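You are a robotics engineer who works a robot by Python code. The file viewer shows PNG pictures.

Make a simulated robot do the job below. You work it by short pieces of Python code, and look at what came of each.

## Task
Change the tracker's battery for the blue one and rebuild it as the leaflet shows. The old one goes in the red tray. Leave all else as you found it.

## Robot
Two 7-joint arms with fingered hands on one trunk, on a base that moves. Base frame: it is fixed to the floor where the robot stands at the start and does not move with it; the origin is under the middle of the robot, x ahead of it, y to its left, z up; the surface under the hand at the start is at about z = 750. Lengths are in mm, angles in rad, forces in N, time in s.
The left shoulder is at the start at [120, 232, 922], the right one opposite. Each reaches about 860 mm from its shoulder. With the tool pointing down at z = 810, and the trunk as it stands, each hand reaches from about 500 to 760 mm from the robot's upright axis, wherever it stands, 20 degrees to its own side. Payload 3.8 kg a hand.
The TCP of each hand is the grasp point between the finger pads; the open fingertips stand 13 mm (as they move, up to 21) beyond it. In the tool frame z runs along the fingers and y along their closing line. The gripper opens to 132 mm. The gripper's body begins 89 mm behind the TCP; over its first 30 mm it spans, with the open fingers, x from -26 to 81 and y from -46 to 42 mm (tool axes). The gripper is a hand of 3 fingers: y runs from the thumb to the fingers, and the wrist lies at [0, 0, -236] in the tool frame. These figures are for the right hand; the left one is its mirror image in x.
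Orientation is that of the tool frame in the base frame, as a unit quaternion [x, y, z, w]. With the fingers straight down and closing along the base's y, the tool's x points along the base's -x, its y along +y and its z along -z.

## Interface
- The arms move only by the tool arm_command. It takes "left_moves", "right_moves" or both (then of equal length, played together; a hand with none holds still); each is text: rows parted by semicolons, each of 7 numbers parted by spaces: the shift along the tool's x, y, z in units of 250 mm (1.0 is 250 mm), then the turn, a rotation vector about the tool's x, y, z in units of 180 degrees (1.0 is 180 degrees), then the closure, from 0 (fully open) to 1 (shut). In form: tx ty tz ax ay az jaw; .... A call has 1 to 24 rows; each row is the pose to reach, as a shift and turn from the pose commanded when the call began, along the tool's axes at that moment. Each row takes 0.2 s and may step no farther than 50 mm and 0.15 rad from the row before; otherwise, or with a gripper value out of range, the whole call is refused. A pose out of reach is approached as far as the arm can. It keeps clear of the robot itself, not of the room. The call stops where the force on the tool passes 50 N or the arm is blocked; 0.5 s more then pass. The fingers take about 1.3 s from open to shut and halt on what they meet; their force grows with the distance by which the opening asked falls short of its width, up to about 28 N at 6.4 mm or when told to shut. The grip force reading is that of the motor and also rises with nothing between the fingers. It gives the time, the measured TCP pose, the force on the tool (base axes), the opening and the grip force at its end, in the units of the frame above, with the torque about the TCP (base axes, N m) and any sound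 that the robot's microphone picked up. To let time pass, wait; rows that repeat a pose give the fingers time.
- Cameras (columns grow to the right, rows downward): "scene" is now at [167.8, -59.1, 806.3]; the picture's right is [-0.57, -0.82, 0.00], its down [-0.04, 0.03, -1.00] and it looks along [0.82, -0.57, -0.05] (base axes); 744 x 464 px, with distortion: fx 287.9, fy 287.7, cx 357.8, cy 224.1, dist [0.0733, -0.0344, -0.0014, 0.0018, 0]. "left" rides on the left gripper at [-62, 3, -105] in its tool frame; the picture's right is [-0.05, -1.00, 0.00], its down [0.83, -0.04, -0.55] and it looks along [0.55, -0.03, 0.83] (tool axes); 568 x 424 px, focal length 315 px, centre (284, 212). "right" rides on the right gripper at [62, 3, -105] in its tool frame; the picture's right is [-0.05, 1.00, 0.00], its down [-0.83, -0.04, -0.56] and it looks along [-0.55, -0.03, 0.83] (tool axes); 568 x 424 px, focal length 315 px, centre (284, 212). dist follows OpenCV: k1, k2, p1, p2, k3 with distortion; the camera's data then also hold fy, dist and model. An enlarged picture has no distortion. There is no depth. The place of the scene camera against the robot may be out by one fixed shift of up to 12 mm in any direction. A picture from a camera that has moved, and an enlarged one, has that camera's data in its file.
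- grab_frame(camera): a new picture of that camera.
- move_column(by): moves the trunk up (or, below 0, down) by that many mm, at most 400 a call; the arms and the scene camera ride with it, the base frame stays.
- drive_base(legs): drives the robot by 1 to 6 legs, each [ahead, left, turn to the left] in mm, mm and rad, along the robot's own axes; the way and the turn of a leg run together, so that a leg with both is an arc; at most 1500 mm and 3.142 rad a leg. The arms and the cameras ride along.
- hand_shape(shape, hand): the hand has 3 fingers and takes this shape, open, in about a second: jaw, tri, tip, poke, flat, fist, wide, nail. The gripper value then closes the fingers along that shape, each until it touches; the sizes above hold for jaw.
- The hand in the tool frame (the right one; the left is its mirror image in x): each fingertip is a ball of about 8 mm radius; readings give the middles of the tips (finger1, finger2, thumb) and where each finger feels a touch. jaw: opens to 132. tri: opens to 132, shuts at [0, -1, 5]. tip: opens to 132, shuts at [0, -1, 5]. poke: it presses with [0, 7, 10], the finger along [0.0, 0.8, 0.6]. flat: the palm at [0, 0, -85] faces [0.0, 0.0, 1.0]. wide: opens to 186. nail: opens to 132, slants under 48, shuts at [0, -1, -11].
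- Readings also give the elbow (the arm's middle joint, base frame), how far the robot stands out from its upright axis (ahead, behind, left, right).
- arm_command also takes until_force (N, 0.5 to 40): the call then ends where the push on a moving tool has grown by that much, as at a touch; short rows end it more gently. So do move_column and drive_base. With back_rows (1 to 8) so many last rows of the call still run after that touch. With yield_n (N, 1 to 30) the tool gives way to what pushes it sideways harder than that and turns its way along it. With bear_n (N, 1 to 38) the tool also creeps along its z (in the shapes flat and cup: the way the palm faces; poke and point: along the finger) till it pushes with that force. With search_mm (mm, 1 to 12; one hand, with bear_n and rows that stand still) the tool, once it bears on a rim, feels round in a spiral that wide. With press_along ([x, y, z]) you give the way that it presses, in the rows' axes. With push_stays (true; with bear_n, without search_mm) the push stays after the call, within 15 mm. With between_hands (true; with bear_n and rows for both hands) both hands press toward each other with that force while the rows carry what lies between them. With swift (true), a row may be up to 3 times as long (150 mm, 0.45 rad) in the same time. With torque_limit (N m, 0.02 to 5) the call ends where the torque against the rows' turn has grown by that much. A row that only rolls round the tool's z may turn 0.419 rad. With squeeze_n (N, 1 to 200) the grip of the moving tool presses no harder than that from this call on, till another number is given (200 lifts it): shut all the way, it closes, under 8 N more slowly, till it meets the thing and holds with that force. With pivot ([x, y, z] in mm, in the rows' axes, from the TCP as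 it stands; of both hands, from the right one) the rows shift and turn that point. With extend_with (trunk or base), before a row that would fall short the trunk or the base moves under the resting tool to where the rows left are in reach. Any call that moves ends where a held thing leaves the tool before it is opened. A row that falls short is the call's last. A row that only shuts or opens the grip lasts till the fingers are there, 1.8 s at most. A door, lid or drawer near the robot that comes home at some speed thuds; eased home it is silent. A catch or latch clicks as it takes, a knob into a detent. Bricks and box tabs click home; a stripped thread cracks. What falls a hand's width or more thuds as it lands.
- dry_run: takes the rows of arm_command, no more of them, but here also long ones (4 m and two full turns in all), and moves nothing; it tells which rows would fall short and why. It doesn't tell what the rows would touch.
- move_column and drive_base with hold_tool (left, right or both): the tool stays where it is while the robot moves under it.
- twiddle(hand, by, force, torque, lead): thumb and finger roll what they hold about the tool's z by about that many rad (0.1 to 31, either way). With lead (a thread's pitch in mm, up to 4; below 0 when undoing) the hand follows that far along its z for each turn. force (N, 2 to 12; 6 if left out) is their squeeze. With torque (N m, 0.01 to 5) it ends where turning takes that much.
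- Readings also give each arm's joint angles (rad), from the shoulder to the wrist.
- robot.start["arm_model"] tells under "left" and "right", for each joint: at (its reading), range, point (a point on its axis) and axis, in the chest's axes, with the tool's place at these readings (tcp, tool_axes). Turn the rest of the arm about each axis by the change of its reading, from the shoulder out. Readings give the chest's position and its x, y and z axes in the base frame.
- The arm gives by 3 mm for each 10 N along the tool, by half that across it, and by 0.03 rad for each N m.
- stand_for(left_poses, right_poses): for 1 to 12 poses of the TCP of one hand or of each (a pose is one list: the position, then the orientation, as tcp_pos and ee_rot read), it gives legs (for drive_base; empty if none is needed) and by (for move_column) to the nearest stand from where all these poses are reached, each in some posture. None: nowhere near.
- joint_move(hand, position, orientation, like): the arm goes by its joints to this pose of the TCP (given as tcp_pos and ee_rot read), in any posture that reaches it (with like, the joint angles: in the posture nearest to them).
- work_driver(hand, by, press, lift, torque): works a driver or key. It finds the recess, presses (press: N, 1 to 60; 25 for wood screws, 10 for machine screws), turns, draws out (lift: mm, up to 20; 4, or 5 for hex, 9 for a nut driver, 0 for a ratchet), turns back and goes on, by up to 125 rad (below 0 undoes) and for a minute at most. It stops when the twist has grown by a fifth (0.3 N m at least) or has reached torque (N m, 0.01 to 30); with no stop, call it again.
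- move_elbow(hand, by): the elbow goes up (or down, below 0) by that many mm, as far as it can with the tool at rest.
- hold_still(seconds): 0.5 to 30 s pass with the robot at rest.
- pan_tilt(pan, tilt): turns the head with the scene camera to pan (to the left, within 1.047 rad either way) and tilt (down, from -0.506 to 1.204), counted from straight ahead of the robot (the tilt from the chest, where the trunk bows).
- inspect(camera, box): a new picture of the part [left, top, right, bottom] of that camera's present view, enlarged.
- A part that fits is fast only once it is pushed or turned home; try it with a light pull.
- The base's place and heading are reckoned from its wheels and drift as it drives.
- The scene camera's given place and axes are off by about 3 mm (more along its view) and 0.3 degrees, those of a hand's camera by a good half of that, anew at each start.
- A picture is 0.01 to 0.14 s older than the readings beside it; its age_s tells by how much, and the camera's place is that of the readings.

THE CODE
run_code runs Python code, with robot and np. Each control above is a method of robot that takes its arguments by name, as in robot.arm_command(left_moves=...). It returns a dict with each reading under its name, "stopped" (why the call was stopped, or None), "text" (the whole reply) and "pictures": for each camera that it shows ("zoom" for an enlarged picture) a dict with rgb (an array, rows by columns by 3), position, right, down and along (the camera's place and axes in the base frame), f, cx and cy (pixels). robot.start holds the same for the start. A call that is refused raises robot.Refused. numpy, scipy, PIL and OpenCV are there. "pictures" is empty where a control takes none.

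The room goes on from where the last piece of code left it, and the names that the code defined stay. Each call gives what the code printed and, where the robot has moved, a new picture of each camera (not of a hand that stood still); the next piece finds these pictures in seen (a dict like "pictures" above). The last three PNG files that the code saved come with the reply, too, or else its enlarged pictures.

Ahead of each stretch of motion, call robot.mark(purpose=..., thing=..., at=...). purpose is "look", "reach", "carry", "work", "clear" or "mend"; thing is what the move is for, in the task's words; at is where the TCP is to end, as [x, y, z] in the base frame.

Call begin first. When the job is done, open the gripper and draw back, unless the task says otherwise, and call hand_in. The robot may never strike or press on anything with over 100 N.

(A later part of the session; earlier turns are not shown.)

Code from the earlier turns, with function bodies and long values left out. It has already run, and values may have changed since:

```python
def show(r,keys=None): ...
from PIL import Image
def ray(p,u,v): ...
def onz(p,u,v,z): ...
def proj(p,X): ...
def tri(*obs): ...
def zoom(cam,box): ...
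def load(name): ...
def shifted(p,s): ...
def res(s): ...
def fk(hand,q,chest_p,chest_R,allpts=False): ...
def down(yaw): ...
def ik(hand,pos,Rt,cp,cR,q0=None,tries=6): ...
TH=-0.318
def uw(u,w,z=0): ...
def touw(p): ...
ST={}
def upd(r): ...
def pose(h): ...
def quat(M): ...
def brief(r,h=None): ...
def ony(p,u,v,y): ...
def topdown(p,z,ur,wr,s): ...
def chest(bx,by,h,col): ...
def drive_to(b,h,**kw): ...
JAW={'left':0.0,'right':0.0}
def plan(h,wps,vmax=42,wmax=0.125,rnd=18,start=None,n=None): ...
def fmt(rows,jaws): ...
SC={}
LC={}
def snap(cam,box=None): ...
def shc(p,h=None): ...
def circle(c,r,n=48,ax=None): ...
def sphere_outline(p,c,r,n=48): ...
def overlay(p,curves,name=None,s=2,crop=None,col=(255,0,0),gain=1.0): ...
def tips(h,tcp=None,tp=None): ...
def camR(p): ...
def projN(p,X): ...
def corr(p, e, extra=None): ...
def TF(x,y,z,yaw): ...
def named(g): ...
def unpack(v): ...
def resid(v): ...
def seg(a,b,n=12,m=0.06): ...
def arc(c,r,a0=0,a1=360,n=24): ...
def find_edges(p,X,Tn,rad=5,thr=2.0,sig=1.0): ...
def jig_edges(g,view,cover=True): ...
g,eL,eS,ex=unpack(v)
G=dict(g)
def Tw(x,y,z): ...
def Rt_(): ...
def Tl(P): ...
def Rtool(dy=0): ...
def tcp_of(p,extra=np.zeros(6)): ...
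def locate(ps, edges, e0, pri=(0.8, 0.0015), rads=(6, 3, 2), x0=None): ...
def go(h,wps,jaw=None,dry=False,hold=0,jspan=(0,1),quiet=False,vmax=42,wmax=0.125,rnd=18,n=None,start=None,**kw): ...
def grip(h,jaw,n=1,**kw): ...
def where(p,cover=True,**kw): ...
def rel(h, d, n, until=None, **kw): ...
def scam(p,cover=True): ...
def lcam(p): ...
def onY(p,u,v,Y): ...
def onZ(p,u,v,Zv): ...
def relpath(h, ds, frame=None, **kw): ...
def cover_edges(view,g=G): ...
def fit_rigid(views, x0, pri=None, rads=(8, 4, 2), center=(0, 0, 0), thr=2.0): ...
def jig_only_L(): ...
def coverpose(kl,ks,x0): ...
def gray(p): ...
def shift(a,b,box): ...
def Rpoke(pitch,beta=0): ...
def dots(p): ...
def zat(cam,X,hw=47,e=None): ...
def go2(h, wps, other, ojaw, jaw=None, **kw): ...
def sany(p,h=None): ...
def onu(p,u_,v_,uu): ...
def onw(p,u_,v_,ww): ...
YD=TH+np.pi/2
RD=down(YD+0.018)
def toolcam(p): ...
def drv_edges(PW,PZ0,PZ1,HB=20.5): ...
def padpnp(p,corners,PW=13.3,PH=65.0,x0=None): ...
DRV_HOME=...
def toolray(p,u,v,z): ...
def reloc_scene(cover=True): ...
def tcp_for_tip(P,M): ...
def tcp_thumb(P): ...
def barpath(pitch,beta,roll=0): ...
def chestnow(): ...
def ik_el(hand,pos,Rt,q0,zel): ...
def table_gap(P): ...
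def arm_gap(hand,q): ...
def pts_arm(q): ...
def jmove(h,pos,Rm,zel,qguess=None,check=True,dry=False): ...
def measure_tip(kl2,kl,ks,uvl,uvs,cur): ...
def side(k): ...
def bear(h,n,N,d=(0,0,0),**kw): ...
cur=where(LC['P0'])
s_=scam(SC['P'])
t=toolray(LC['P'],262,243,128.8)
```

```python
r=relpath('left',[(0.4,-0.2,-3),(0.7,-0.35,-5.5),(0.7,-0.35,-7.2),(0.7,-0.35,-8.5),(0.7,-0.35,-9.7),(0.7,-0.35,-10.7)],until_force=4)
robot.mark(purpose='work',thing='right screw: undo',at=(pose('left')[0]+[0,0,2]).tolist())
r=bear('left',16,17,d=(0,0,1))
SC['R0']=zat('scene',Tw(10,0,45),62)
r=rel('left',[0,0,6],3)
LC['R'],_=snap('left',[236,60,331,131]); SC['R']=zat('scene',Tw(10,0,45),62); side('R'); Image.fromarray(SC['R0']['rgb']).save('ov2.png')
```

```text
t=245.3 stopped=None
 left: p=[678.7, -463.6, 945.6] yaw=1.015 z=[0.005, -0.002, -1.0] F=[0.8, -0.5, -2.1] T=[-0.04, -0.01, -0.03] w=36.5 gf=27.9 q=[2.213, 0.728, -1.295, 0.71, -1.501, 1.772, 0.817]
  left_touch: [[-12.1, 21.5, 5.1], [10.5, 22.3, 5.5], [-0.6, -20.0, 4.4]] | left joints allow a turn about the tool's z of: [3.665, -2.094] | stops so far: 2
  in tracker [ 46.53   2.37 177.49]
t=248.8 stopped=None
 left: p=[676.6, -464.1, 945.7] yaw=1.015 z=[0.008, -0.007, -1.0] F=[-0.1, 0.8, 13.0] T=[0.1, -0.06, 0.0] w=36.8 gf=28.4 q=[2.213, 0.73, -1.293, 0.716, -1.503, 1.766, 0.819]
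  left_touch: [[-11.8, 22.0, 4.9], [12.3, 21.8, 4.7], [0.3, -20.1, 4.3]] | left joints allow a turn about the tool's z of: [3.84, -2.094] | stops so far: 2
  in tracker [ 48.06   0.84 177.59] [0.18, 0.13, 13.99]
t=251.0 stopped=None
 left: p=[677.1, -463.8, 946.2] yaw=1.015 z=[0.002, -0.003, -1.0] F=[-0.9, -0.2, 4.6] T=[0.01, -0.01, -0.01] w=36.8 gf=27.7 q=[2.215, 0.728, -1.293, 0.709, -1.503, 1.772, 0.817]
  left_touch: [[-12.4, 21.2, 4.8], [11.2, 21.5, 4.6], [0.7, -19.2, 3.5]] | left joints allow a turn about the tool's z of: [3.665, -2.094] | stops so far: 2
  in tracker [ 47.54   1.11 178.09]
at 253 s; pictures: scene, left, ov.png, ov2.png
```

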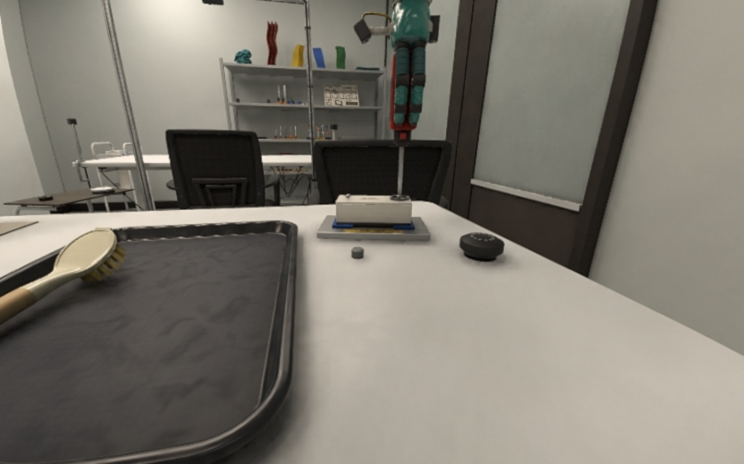

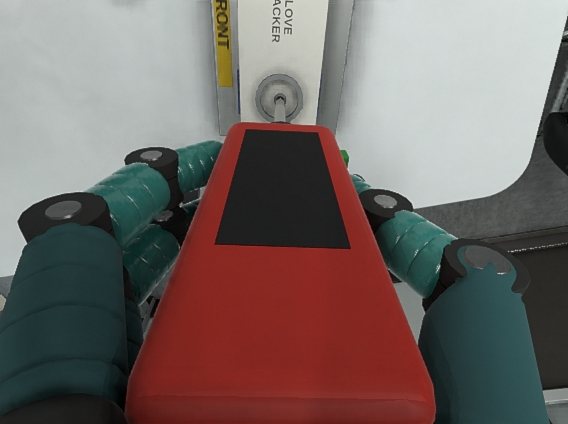

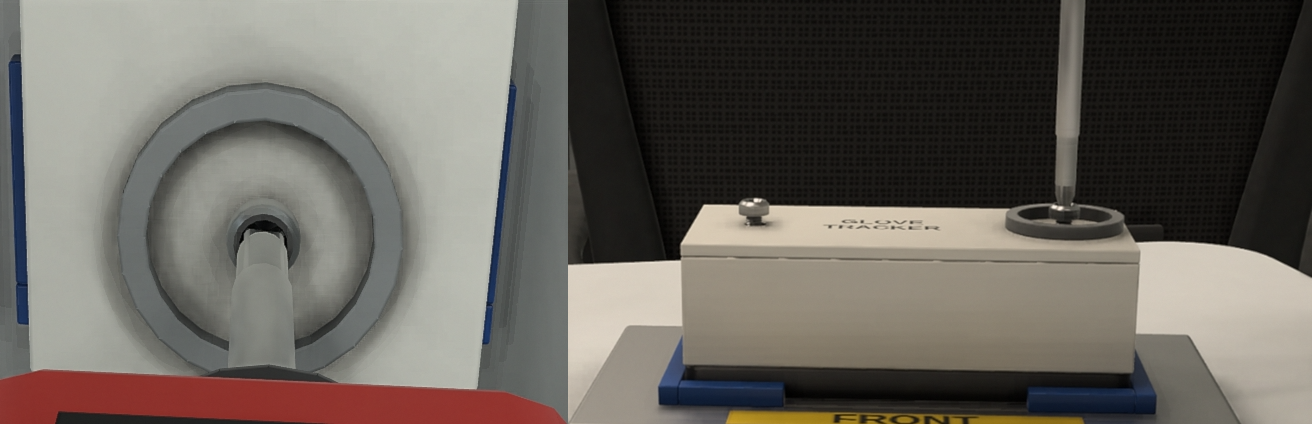

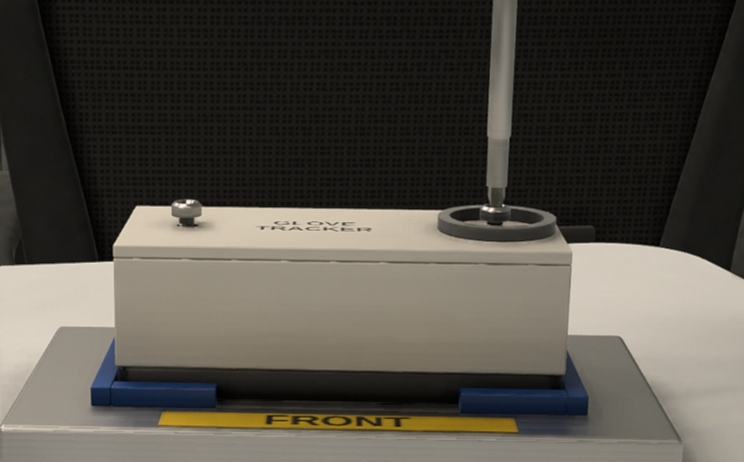

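```python
robot.mark(purpose='clear',thing='bit off the right screw',at=(pose('left')[0]+[0,0,6]).tolist())
r=rel('left',[0,0,10.5],7)
LC['S'],_=snap('left',[236,60,331,131]); SC['S']=zat('scene',Tw(10,0,45),62); side('S')
```

```text
t=255.2 stopped=None
 left: p=[679.3, -464.0, 953.0] yaw=1.015 z=[0.004, -0.003, -1.0] F=[0.1, 0.2, -3.0] T=[-0.05, 0.03, -0.02] w=36.8 gf=28.1 q=[2.227, 0.721, -1.295, 0.686, -1.501, 1.784, 0.803]
  left_touch: [[-12.1, 22.7, 5.0], [11.1, 22.8, 4.9], [0.3, -19.6, 4.4]] | left joints allow a turn about the tool's z of: [3.665, -2.094] | stops so far: 2
  in tracker [ 46.56   3.09 184.89]
at 255 s; pictures: scene, left, ov.png
```

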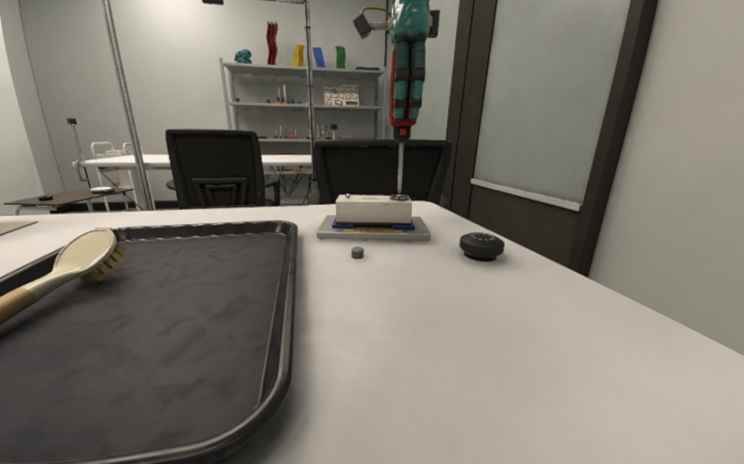

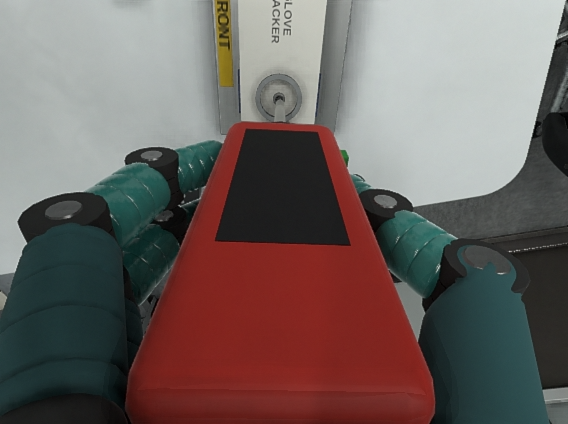

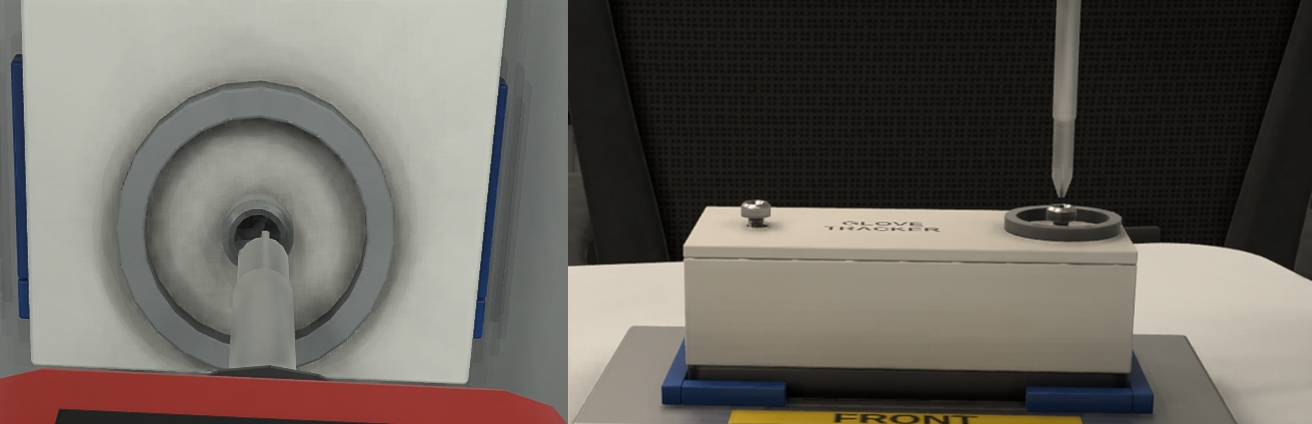

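```python
BSTAR=list(ST['robot x, y, heading'])
robot.mark(purpose='carry',thing='power driver back to its block',at=DRV_HOME['tcp'][0].tolist())
p,M=pose('left')
wp=[(p+[0,0,35],M),(uw(-60,720,1000),down(1.02)),(uw(205,605,1005),down(1.03))]
go('left',wp,dry=True,rnd=20)
r=go('left',wp,rnd=20)
hb=DRV_HOME['base']; r=drive_to(hb[:2],hb[2]); CMD={}; brief(r,'left'); print(touw(pose('left')[0]))
r=upd(robot.pan_tilt(pan=0.78,tilt=0.2))
wp=[(uw(760,460,1003),RD),(uw(858,480,998),RD),(uw(864,552,990),RD)]
go('left',wp,dry=True,rnd=25)
```

```text
16 rows every row is in reach
left fingertips at the last pose, as now bent (base frame): [[620.0, 30.0, 1001.0], [608.0, 9.0, 1001.0], [658.0, -7.0, 1002.0]]
t=258.8 stopped=None
 left: p=[635.8, 6.9, 1005.8] yaw=1.031 z=[0.001, 0.003, -1.0] F=[-0.3, 0.3, -3.8] T=[0.0, 0.0, 0.01] w=36.4 gf=27.6 q=[2.175, 2.295, -1.166, 2.18, -1.045, 1.895, 0.827]
  left_touch: [[-12.2, 21.1, 4.7], [11.0, 21.6, 4.4], [0.3, -19.9, 4.0]] | left joints allow a turn about the tool's z of: [3.84, -2.269] | stops so far: 2
  err [-2.96  1.34  0.8 ] [0.0027, -0.0008, 0.0011] in tracker [-331.69 -280.75  237.69] tips [[-12.1, 26.1, 4.5], [12.9, 26.7, 4.9], [0.1, -25.2, 4.2]] chest z 1043.4
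leg [-69.57 204.1 ] 0.42100000000000004
at [190.6, 154.6, -0.465] wanted [188.3, 160.3] -0.473
t=261.4 stopped=None
 left: p=[644.2, 412.2, 1005.8] yaw=1.455 z=[-0.003, 0.003, -1.0] F=[0.2, 0.1, -3.3] T=[0.0, 0.0, 0.01] w=36.4 gf=27.7 q=[2.173, 2.293, -1.168, 2.18, -1.047, 1.894, 0.827]
  left_touch: [[-12.3, 22.7, 5.4], [11.1, 21.6, 5.1], [-0.3, -19.8, 4.3]] | stops so far: 2
[ 592.95  483.02 1005.8 ]
12 rows every row is in reach
left fingertips at the last pose, as now bent (base frame): [[772.0, 667.0, 984.0], [765.0, 644.0, 984.0], [818.0, 640.0, 985.0]]
at 263 s; pictures: scene, right, left
```

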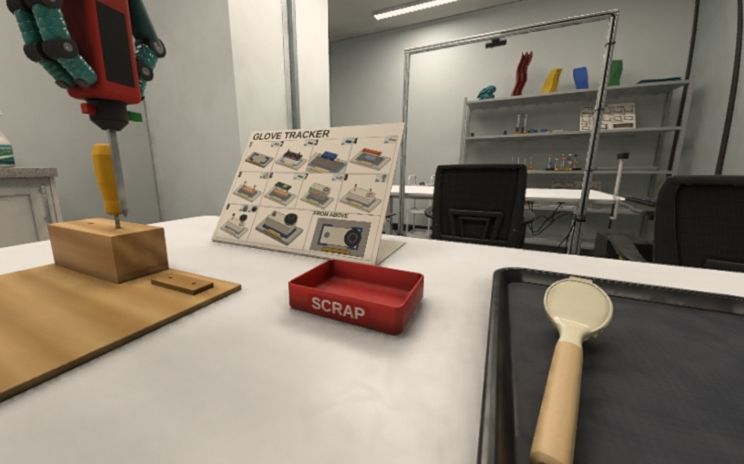

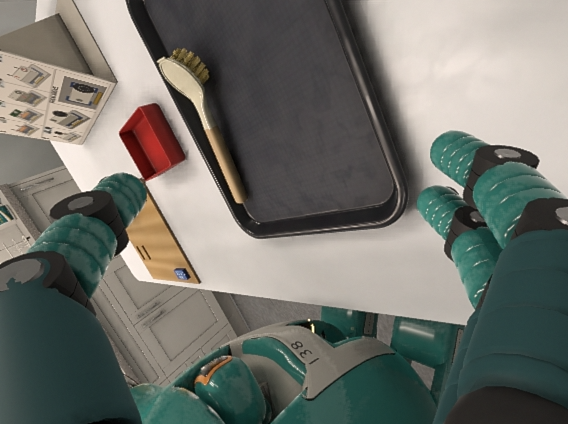

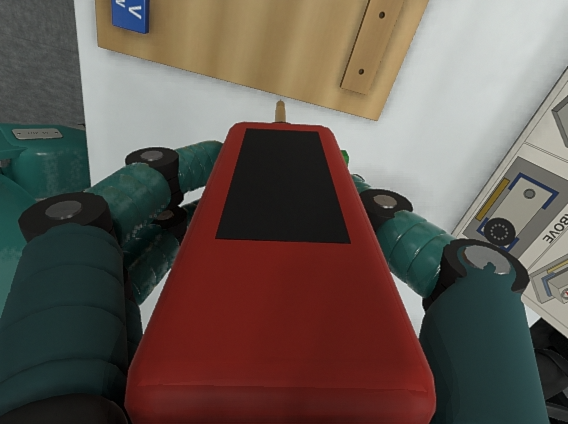

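```python
q=corr(dict(seen['left']),eL); h1=touw(onz(q,361.5,72,770.2)); h2=touw(onz(q,382,15,770.2)); print(h1,h2)
drift=((h1-[617.5,554.7,770.2])+(h2-[666.9,554.2,770.2]))/2; print('drift',drift)
print('battery',[touw(onz(q,*uv,774)) for uv in [(112,25),(149,31)]])
hole=uw(866.3+drift[0],552.5+drift[1],831)
wp=[(uw(760,460,1003),RD),(uw(858,480,995),RD),(tcp_for_tip(hole+[0,0,16],RD),RD)]
r=go('left',wp,rnd=25,vmax=36)
LC['T'],_=snap('left',[236,60,331,131]); SC['T'],_=snap('scene',[20,150,144,227]); side('T')
```

```text
[616.49 556.93 770.2 ] [666.26 556.51 770.2 ]
drift [-0.83  2.27  0.  ]
battery [array([596.86, 319.44, 774.  ]), array([600.45, 352.29, 774.  ])]
t=266.1 stopped=None
 left: p=[798.2, 646.6, 974.8] yaw=1.271 z=[-0.002, -0.001, -1.0] F=[0.1, -0.8, -2.9] T=[-0.03, 0.04, -0.01] w=36.4 gf=28.7 q=[1.881, 2.138, -1.344, 1.133, -1.319, 1.77, -0.356]
  left_touch: [[-11.9, 22.1, 5.1], [12.6, 22.1, 5.1], [-0.1, -20.0, 3.7]] | left joints allow a turn about the tool's z of: [2.618, -3.316] | stops so far: 2
  err [-0.53  0.11 -1.  ] [-0.0012, 0.0016, 0.0006] in tracker [-961.61 -477.7   206.69] tips [[-12.1, 26.1, 4.5], [12.9, 26.7, 4.9], [0.1, -25.2, 4.2]] chest z 1043.5
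at 266 s; pictures: scene, left, ov.png
```

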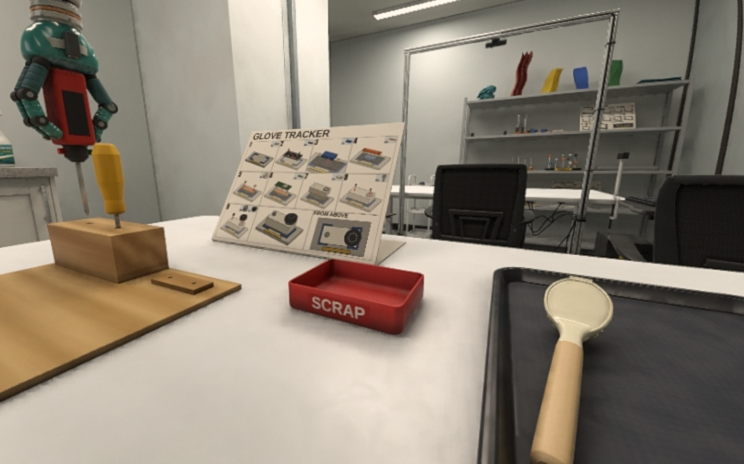

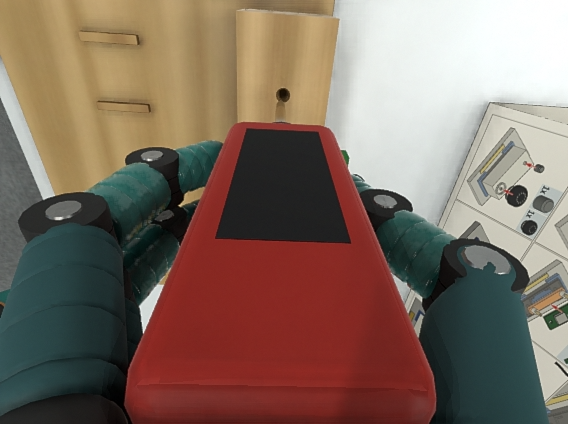

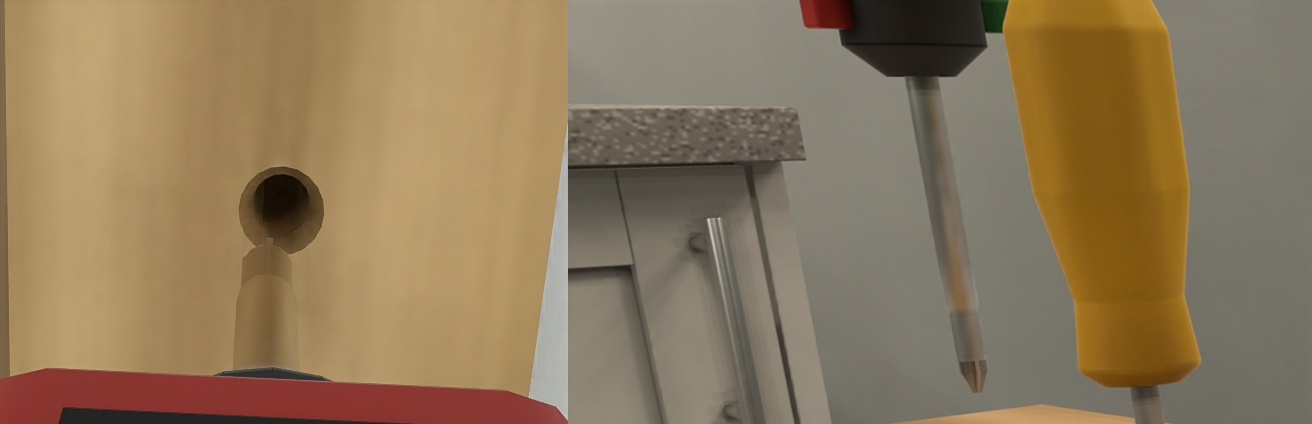

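```python
zh=pose('left')[0][2]-831; ht=toolray(LC['T'],281.5,210,zh); tt=toolray(LC['T'],267,246,128.8); print(ht,tt)
p,M=CMD['left']; d=M@np.r_[(ht-tt)[:2],0]; print(d)
r=go('left',[(p+d+[0,0,-8],M),(p+d+[0,0,-30],M),(p+d+[0,0,-73],M)],vmax=12,rnd=2,until_force=6)
if r['stopped'] is None: r=rel('left',[0,0,-12],10,until=2.5)
SC['U'],_=snap('scene',[0,70,150,245])
```

```text
[ -1.98  -0.61 143.8 ] [ -1.37   1.13 128.8 ]
[1.84 0.06 0.  ]
t=269.6 stopped=None
 left: p=[800.4, 645.7, 903.0] yaw=1.271 z=[-0.002, -0.001, -1.0] F=[0.0, 0.9, -2.4] T=[0.01, -0.01, 0.01] w=36.4 gf=27.7 q=[1.902, 2.159, -1.602, 1.241, -1.232, 1.534, -0.34]
  left_touch: [[-11.9, 21.8, 5.0], [12.1, 22.1, 5.0], [-0.7, -19.6, 3.5]] | left joints allow a turn about the tool's z of: [2.618, -3.316] | stops so far: 2
  err [-0.17 -0.85  0.2 ] [-0.0012, 0.0016, 0.0006] in tracker [-962.   -475.36  134.89] tips [[-12.1, 26.1, 4.5], [12.9, 26.7, 4.9], [0.1, -25.2, 4.2]] chest z 1043.5
t=271.4 stopped=stopped in row 6 (left hand): the force on the tool changed by as much as was asked; the commanded pose now lies on the row's line, as far along as the tool got
 left: p=[800.6, 645.4, 896.6] yaw=1.271 z=[-0.002, -0.001, -1.0] F=[-0.3, -0.8, -1.9] T=[0.04, 0.0, 0.0] w=36.4 gf=27.8 q=[1.897, 2.159, -1.613, 1.25, -1.225, 1.517, -0.337]
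  left_touch: [[-12.3, 22.2, 5.3], [12.2, 22.0, 4.4], [-0.2, -19.9, 4.4]] | left joints allow a turn about the tool's z of: [2.618, -3.316] | stops so far: 2 | stopped in row 6 (left hand): the force on the tool changed by as much as was asked; the commanded pose now lies on the row's line, as far along as the tool got
  in tracker [-961.84 -475.03  128.49]
at 271 s; pictures: scene, left, 355_zoom.png
```

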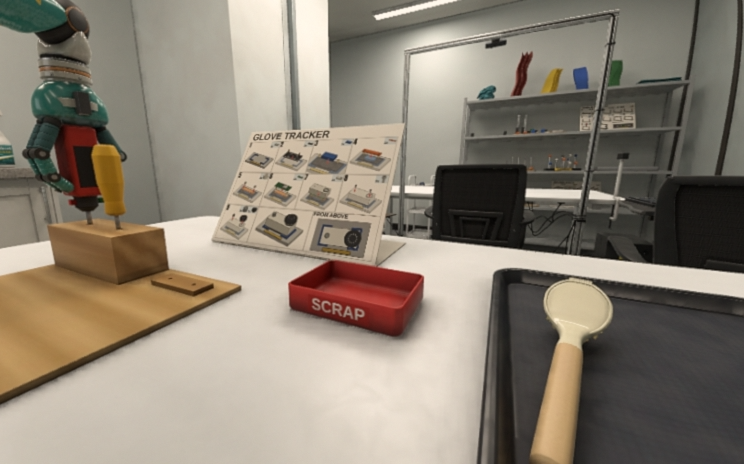

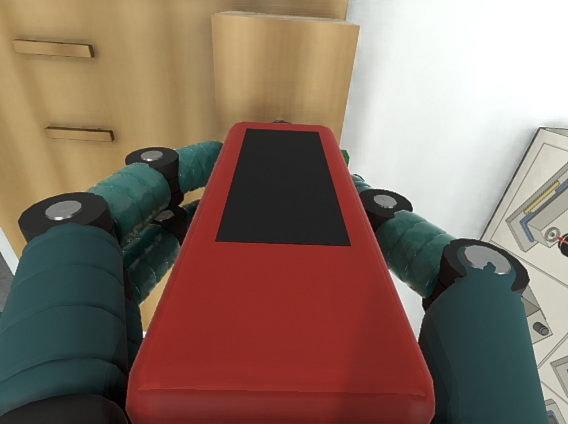

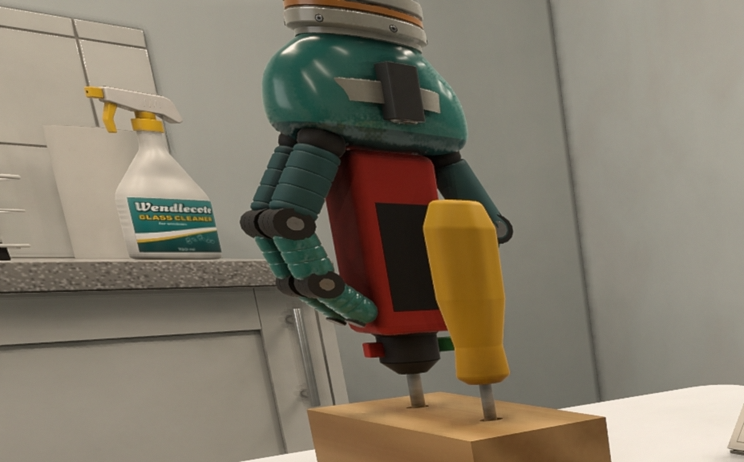

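```python
robot.mark(purpose='clear',thing='power driver',at=uw(866,554,1012).tolist())
r=grip('left',0.52)
p,M=pose('left')
b=uw(50,75); cp,cR=chest(b[0],b[1],TH-0.05,127)
for z in (775,900):
    q,e=ik('left',uw(627,334,z),down(YD),cp,cR,q0=np.array([1.8,2.3,-1.3,1.6,-1.2,1.5,-0.3]),tries=2); print(q,e)
wp=[(p+[0,0,112],M),(uw(850,500,1015),M),(uw(805,455,985),RD)]
go('left',wp,dry=True,rnd=10,vmax=30)
r=go('left',wp,rnd=10,vmax=30)
robot.mark(purpose='reach',thing='blue battery',at=uw(627,334,820).tolist())
r=drive_to(b,TH-0.05); CMD={}; brief(r,'left'); print(touw(pose('left')[0]))
```

```text
t=273.0 stopped=None
 left: p=[800.5, 645.4, 896.6] yaw=1.271 z=[-0.002, -0.001, -1.0] F=[-0.8, -0.1, 0.2] T=[0.0, -0.01, 0.02] w=63.3 gf=0.1 q=[1.895, 2.159, -1.614, 1.248, -1.225, 1.517, -0.337]
  left joints allow a turn about the tool's z of: [2.618, -3.316] | stops so far: 2
  tips [[-12.1, 40.6, 4.5], [11.7, 39.5, 5.5], [-0.4, -39.9, 3.9]]
[ 1.05  2.45 -1.51  2.04 -0.95  0.67 -0.34] 0.002947451738139279
[ 1.98  2.57 -1.57  1.95 -1.28  1.57 -0.14] 10.516031196942944
12 rows every row is in reach
left fingertips at the last pose, as now bent (base frame): [[649.0, 646.0, 980.0], [642.0, 623.0, 980.0], [722.0, 611.0, 981.0]]
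t=275.7 stopped=None
 left: p=[683.8, 623.1, 984.2] yaw=1.271 z=[0.0, 0.0, -1.0] F=[0.1, -0.5, 0.1] T=[-0.02, 0.01, -0.04] w=62.8 gf=0.0 q=[1.883, 2.519, -1.342, 1.667, -1.208, 1.738, -0.194]
  left joints allow a turn about the tool's z of: [2.793, -3.142] | stops so far: 2
  err [-0.08  0.72 -0.8 ] [0.0, 0.0, 0.0006] in tracker [-881.64 -562.82  216.09] tips [[-12.0, 38.5, 5.5], [12.1, 38.6, 5.1], [-0.4, -39.9, 3.9]] chest z 1043.7
leg [ -42.03 -161.74] 0.09700000000000003
at [83.6, 25.5, -0.366] wanted [86.87 24.04] -0.368
t=278.1 stopped=None
 left: p=[532.7, 539.5, 985.8] yaw=1.368 z=[0.0, 0.0, -1.0] F=[-0.3, -0.6, -0.5] T=[0.0, 0.0, -0.04] w=62.8 gf=0.1 q=[1.883, 2.517, -1.342, 1.663, -1.208, 1.74, -0.195]
  stops so far: 2
[679.01 337.31 985.8 ]
at 278 s; pictures: scene, right, left
```

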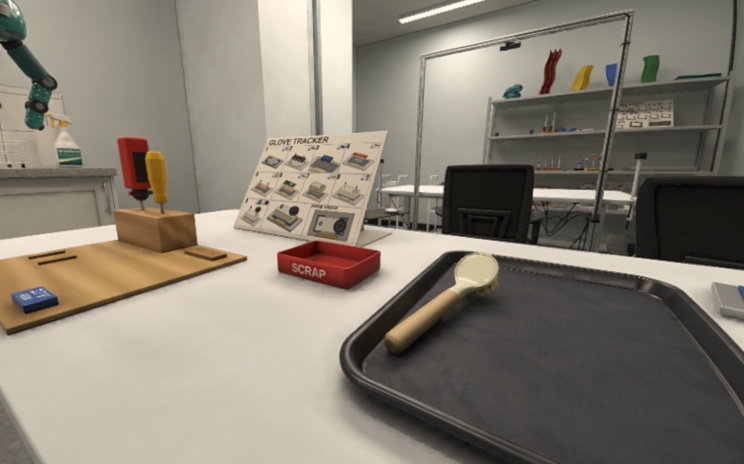

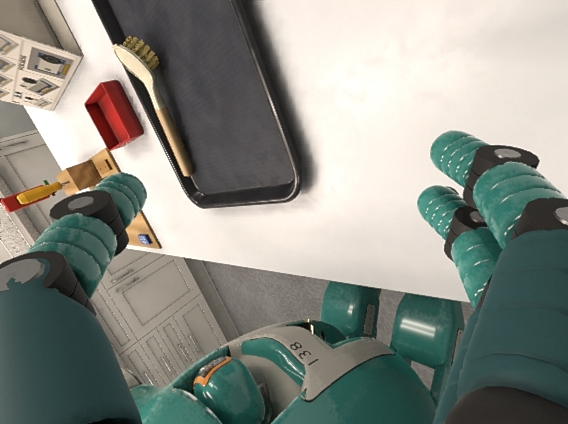

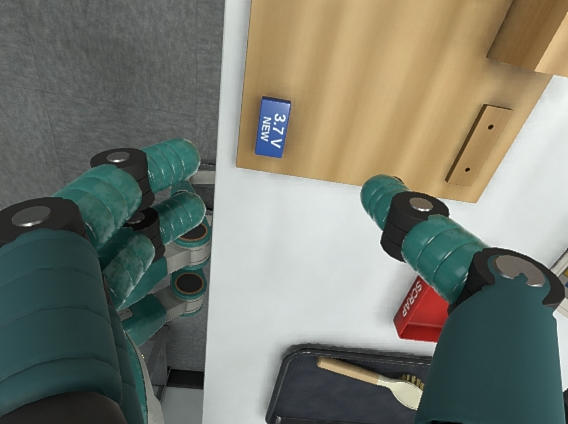

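```python
LC['V'],_=snap('left',[225,90,320,161]); SC['V'],_=snap('scene',[0,270,100,335]); side('V')
go('left',[(uw(632,336,830),down(YD))],dry=True)
go('left',[(uw(640,336,850),down(YD)),(uw(627,334,776),down(YD))],dry=True)
```

```text
7 rows every row is in reach
left fingertips at the last pose, as now bent (base frame): [[483.0, 519.0, 824.0], [476.0, 496.0, 824.0], [555.0, 483.0, 825.0]]
9 rows every row is in reach
left fingertips at the last pose, as now bent (base frame): [[480.0, 514.0, 770.0], [472.0, 492.0, 770.0], [551.0, 478.0, 771.0]]
at 278 s; pictures: scene, ov.png
```

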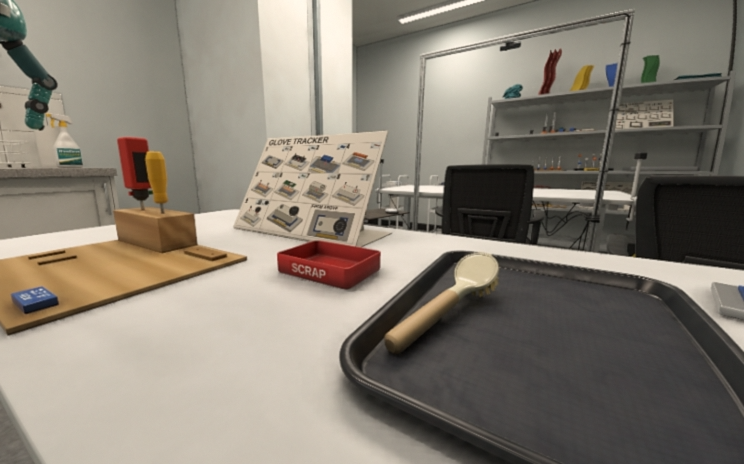

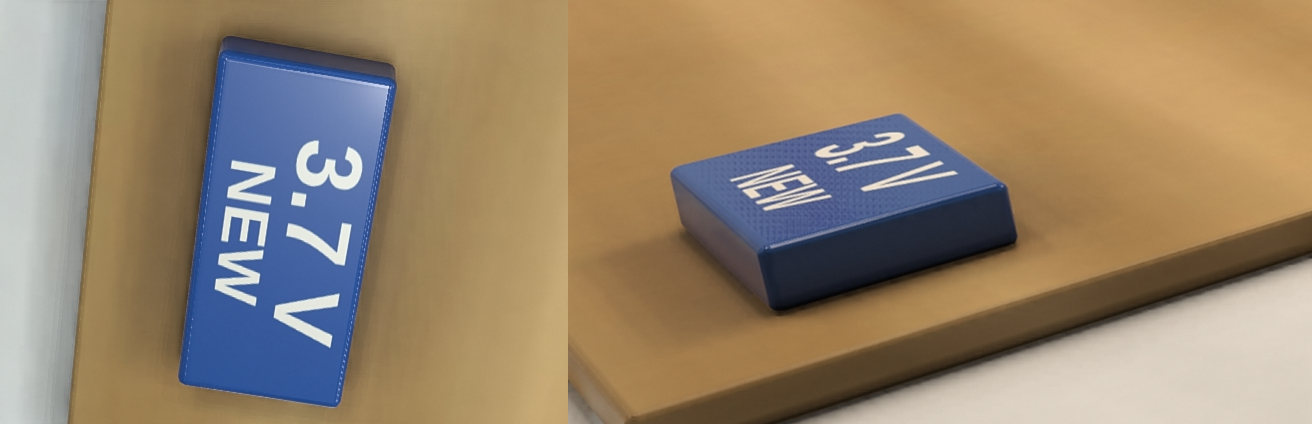

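```python
l_=corr(LC['V'],eL); s_=sany(SC['V']); Cn=[]
for a,b in [((219,53),(103,168)),((397,79),(332,113)),((178,384),(194,250)),((340,407),(441,185))]:
    X,e=tri((l_,*a),(s_,*b)); Cn.append(X); print(touw(X),np.round(e,1))
o,d=ray(s_,210,311); X=Cn[2]; t=np.dot(X[:2]-o[:2],d[:2])/np.dot(d[:2],d[:2]); print('bottom',touw(o+t*d))
zt=np.mean([c[2] for c in Cn]); Cl=[onz(l_,*a,zt) for a in [(219,53),(397,79),(178,384),(340,407)]]; c=np.mean(Cl,0); ax=(Cl[2]+Cl[3]-Cl[0]-Cl[1])/2
print(touw(c),'len',np.linalg.norm(ax),'wid',np.linalg.norm(Cl[1]-Cl[0]),'yaw',np.arctan2(-ax[1],-ax[0]))
yb=np.arctan2(-ax[1],-ax[0])
r=go('left',[(np.r_[c[:2],zt+45],down(yb))],jaw=0.62,vmax=36)
LC['W'],_=snap('left',[200,70,380,205]); SC['W'],_=snap('scene',[0,215,150,335]); side('W')
```

```text
[656.17 320.54 773.77] [1.5 1.5]
[656.85 349.64 773.41] [1.2 1.2]
[597.47 320.71 773.64] [1.4 1.4]
[597.65 350.15 773.16] [1.3 1.3]
bottom [597.25 322.27 762.85]
[627.26 333.9  773.5 ] len 58.842069708059604 wid 29.332262849680248 yaw 1.2583250405368198
t=279.4 stopped=None
 left: p=[526.5, 515.4, 904.3] yaw=1.317 z=[0.0, 0.003, -1.0] F=[-0.2, 0.1, -0.8] T=[-0.02, -0.01, -0.01] w=57.2 gf=0.0 q=[2.044, 2.56, -1.6, 1.868, -1.319, 1.588, -0.136]
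  left hand out of reach, approached as far as the arm can: row 4 (row 4: joint 2 at its end (1 is at the shoulder); short by 10.0 mm and 0.0 rad) | left joints allow a turn about the tool's z of: [2.793, -3.142] | stops so far: 2
  err [13.22 23.99 85.8 ] [0.0028, -0.0004, 0.0587] in tracker [-707.48 -640.34  136.19] tips [[-12.6, 37.6, 4.0], [11.4, 37.2, 5.1], [-0.3, -37.4, 4.0]] chest z 1044.5
at 279 s; pictures: scene, left, ov.png
```

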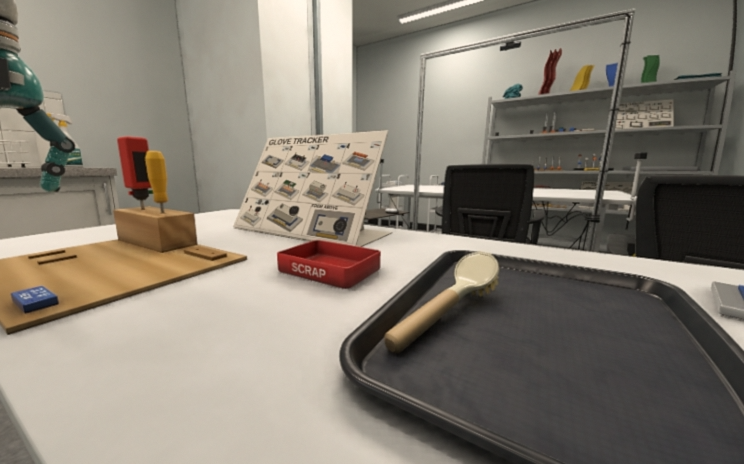

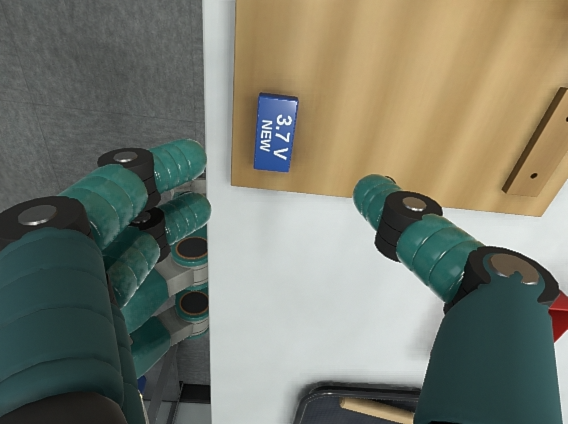

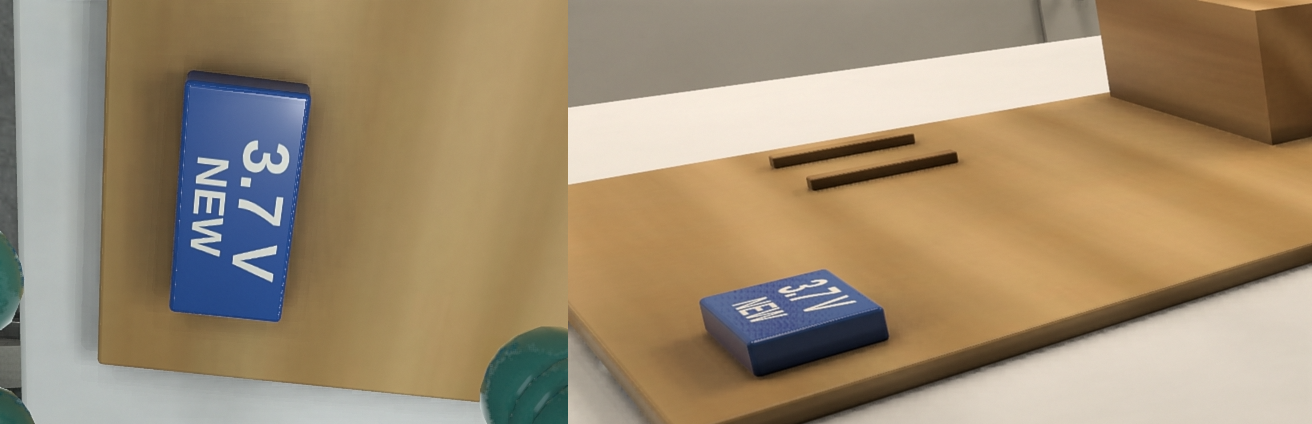

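```python
CMD['left']=None; print(ST['left_elbow'])
l2=corr(LC['W'],eL)
Cl=[onz(l2,*a,773.5) for a in [(184,82),(312,95),(169,311),(281,321)]]; c2=np.mean(Cl,0); print(touw(c2),np.linalg.norm(Cl[1]-Cl[0]),np.linalg.norm(Cl[2]-Cl[0]))
cur=tcp_of(LC['W'])
wp=[(np.r_[c2[:2],855]+uw(22,10),down(yb)),(np.r_[c2[:2],800]+uw(2,1),down(yb)),(np.r_[c2[:2],783],down(yb))]
go('left',wp+[(np.r_[c2[:2],774],down(yb))],dry=True,start=cur,vmax=22,rnd=10)
```

```text
[226.8, 522.2, 1129.9]
[629.72 334.24 773.5 ] 29.64188144809408 58.45709853154208
10 rows every row is in reach
left fingertips at the last pose, as now bent (base frame): [[482.0, 514.0, 768.0], [475.0, 491.0, 768.0], [549.0, 480.0, 769.0]]
at 279 s; pictures: scene
```

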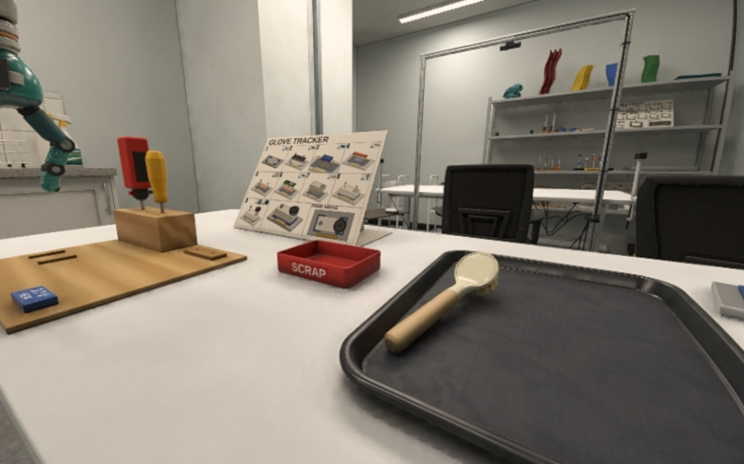

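```python
r=go('left',wp,start=cur,vmax=22,rnd=10,jaw=0.66)
LC['X'],_=snap('left',[190,90,390,270]); SC['X'],_=snap('scene',[0,250,130,335]); side('X')
```

```text
t=281.5 stopped=None
 left: p=[513.9, 492.1, 783.3] yaw=1.260 z=[-0.003, 0.0, -1.0] F=[0.2, -0.5, 0.1] T=[-0.01, -0.01, -0.01] w=46.3 gf=0.1 q=[1.847, 2.489, -1.89, 2.018, -1.381, 1.098, -0.103]
  left joints allow a turn about the tool's z of: [2.793, -3.142] | stops so far: 2
  err [-0.47 -1.55  0.3 ] [0.0004, 0.0028, 0.0015] in tracker [-681.03 -638.86   15.19] tips [[-11.5, 29.5, 5.5], [11.8, 30.7, 5.3], [0.4, -31.8, 4.4]] chest z 1045.9
at 282 s; pictures: scene, left, ov.png
```

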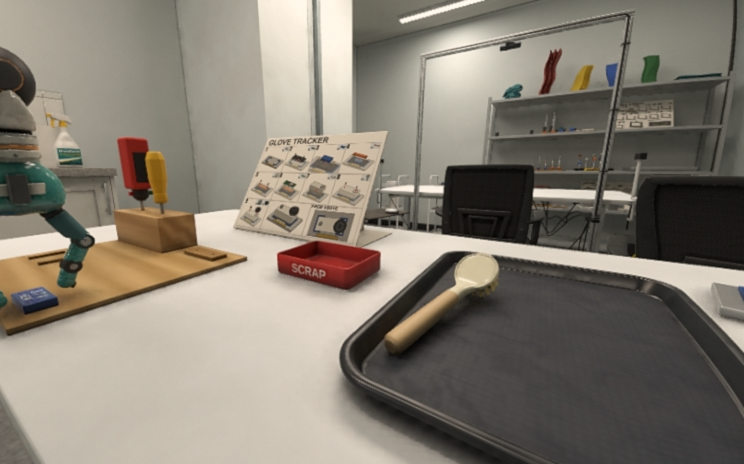

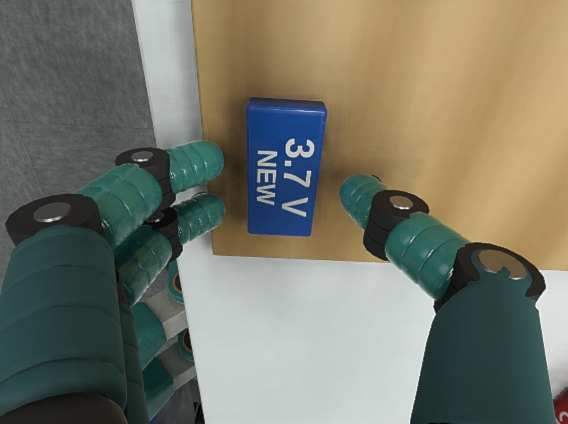

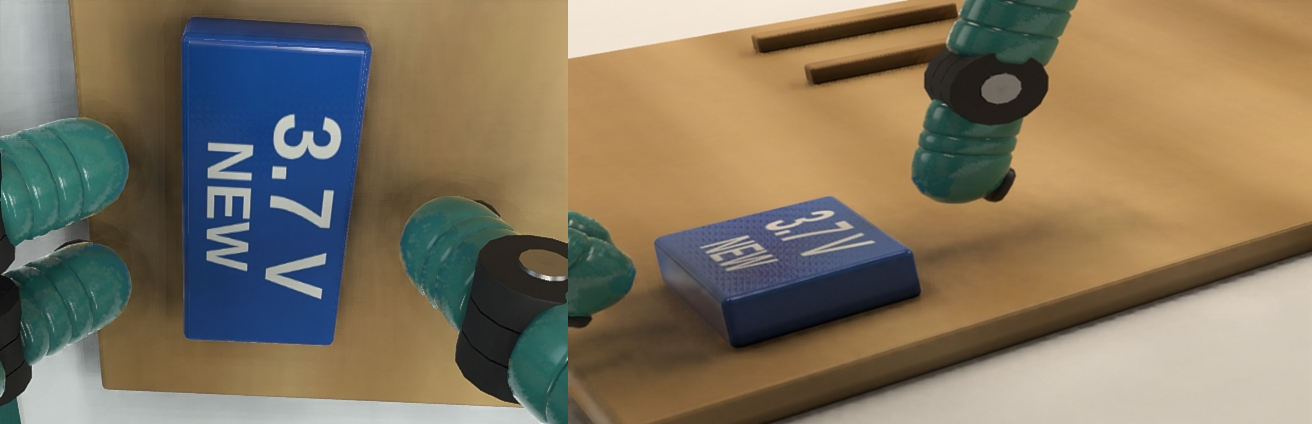

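```python
print(pose('left'))
print(c2, yb, CMD.keys())
```

```text
(array([513.9, 492.1, 783.3]), array([[-0.31, -0.95, -0.  ],
       [-0.95,  0.31,  0.  ],
       [ 0.  ,  0.  , -1.  ]]))
[514.37 493.65 773.5 ] 1.2583250405368198 dict_keys(['left'])
at 282 s; pictures: none, as the robot has not moved
```

```python
p,r=snap('left'); s,r2=snap('scene')
from PIL import Image
a=np.zeros((464,568+744,3),np.uint8); a[:424,:568]=p['rgb']; a[:,568:]=s['rgb']
Image.fromarray(a).save('ov.png')
print(r2['text'])
print(CMD, JAW, G)
```

```text
taken
{'left': (array([514.37, 493.65, 783.  ]), array([[-0.31, -0.95,  0.  ],
       [-0.95,  0.31,  0.  ],
       [-0.  ,  0.  , -1.  ]]))} {'left': 0.66, 'right': 0.17} {'x': np.float64(701.5020715117615), 'y': np.float64(-425.81845240411246), 'z': np.float64(768.1148753096533), 'yaw': np.float64(-2.1208233808843446), 'lx': np.float64(49.34288593997437), 'ly0': np.float64(-51.165750269798075), 'ly1': np.float64(-39.40977743322538), 'bx': np.float64(70.70434165040177), 'by': np.float64(34.71606400492882), 'ba': np.float64(34.557065228978615), 'bh': np.float64(4.761721887588535), 'cx': np.float64(64.05564467783866), 'cy': np.float64(28.30639837859289), 'cz0': np.float64(10.111848057939344), 'cz1': np.float64(45.69390076629434), 'capx': np.float64(-45.85500446816483), 'capz': np.float64(58.564097834114044)}
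at 282 s; pictures: ov.png
```

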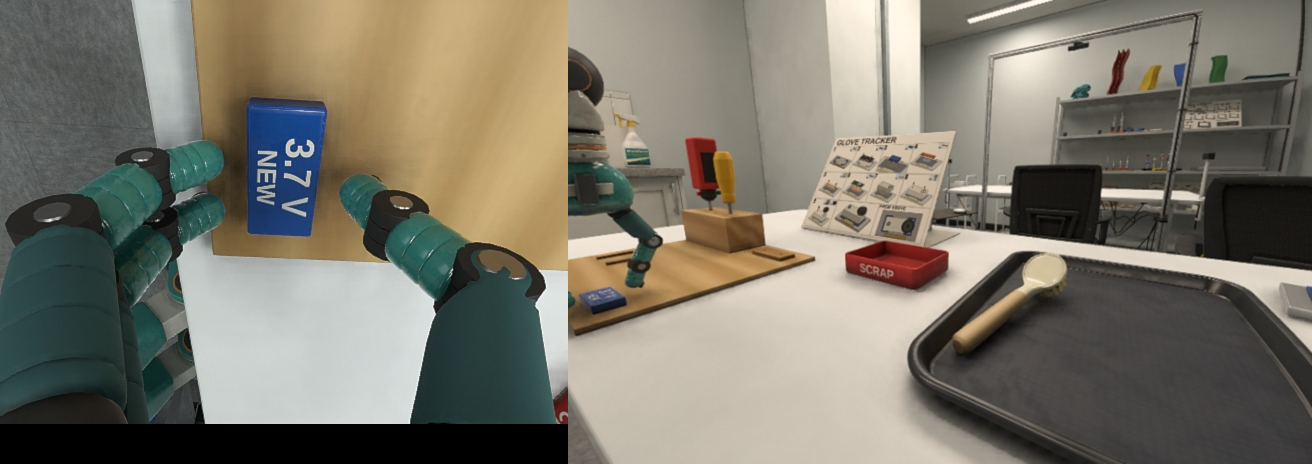

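```python
p,r=snap('scene',[232,125,392,250]); Image.fromarray(p['rgb']).save('a.png'); print(p['rgb'].shape)
import os; print(sorted(os.listdir('.'))[:100]); print(LC.keys(), SC.keys())
```

```text
(462, 744, 3)
['.link', '.mark', '.new', '.shown', 'a.png', 'l7.png', 'map.png', 'now.json', 'ov.png', 'ov2.png', 'ov3.png', 'pics', 'printed.txt']
dict_keys(['a', 'a1', 'a2', 'b0', 'b1', 'b2', 'b3', 'c', 'd', 'e', 'f', 'h', 'i', 'j', 'k', 'l', 'm', 'n', 'o', 'p', 'q', 'r', 's', 't', 'u', 'u1', 'u2', 'v', 'v1', 'w', 'w1', 'w2', 'x', 'x1', 'y', 'z', 'A', 'A2', 'C', 'C2', 'D', 'E', 'F', 'J', 'J2', 'K', 'L', 'M', 'N', 'O', 'P', 'P0', 'Q', 'R', 'S', 'T', 'V', 'W', 'X']) dict_keys(['t0', 'b', 'c', 'd', 'e', 'f', 'g', 'h', 'h2', 'k', 'l', 'm', 'n', 'o', 'p', 'q', 'r', 's', 'u', 'v', 'v1', 'v2', 'w1', 'x1', 'y', 'z', 'A', 'B', 'C', 'D', 'E', 'F', 'G', 'H', 'I', 'J', 'K', 'L', 'M', 'N', 'O', 'P', 'Q', 'R0', 'R', 'S', 'T', 'U', 'V', 'W', 'X'])
at 282 s; pictures: a.png
```

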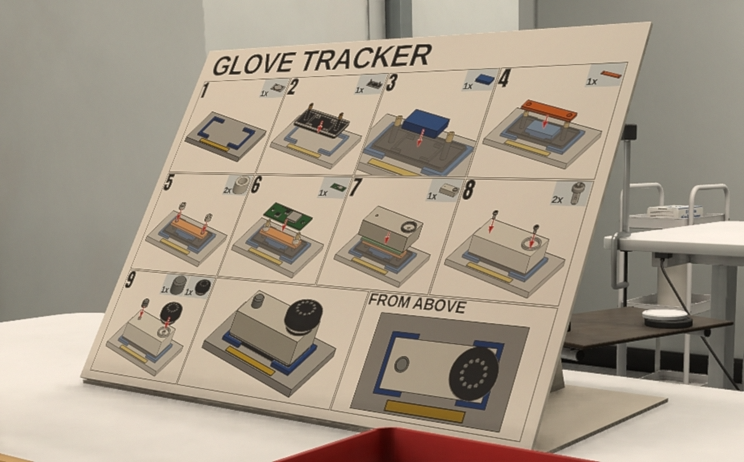

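```python
from PIL import Image
def leaf(box,name):
    p,r=snap('scene',box); Image.fromarray(p['rgb']).resize((1488,int(p['rgb'].shape[0]*2)),Image.LANCZOS).save(name); return p
leaf([265,135,335,178],'a.png'); leaf([300,130,370,173],'ov2.png'); leaf([245,162,335,200],'ov3.png')
```

```text
at 282 s; pictures: a.png, ov2.png, ov3.png
```

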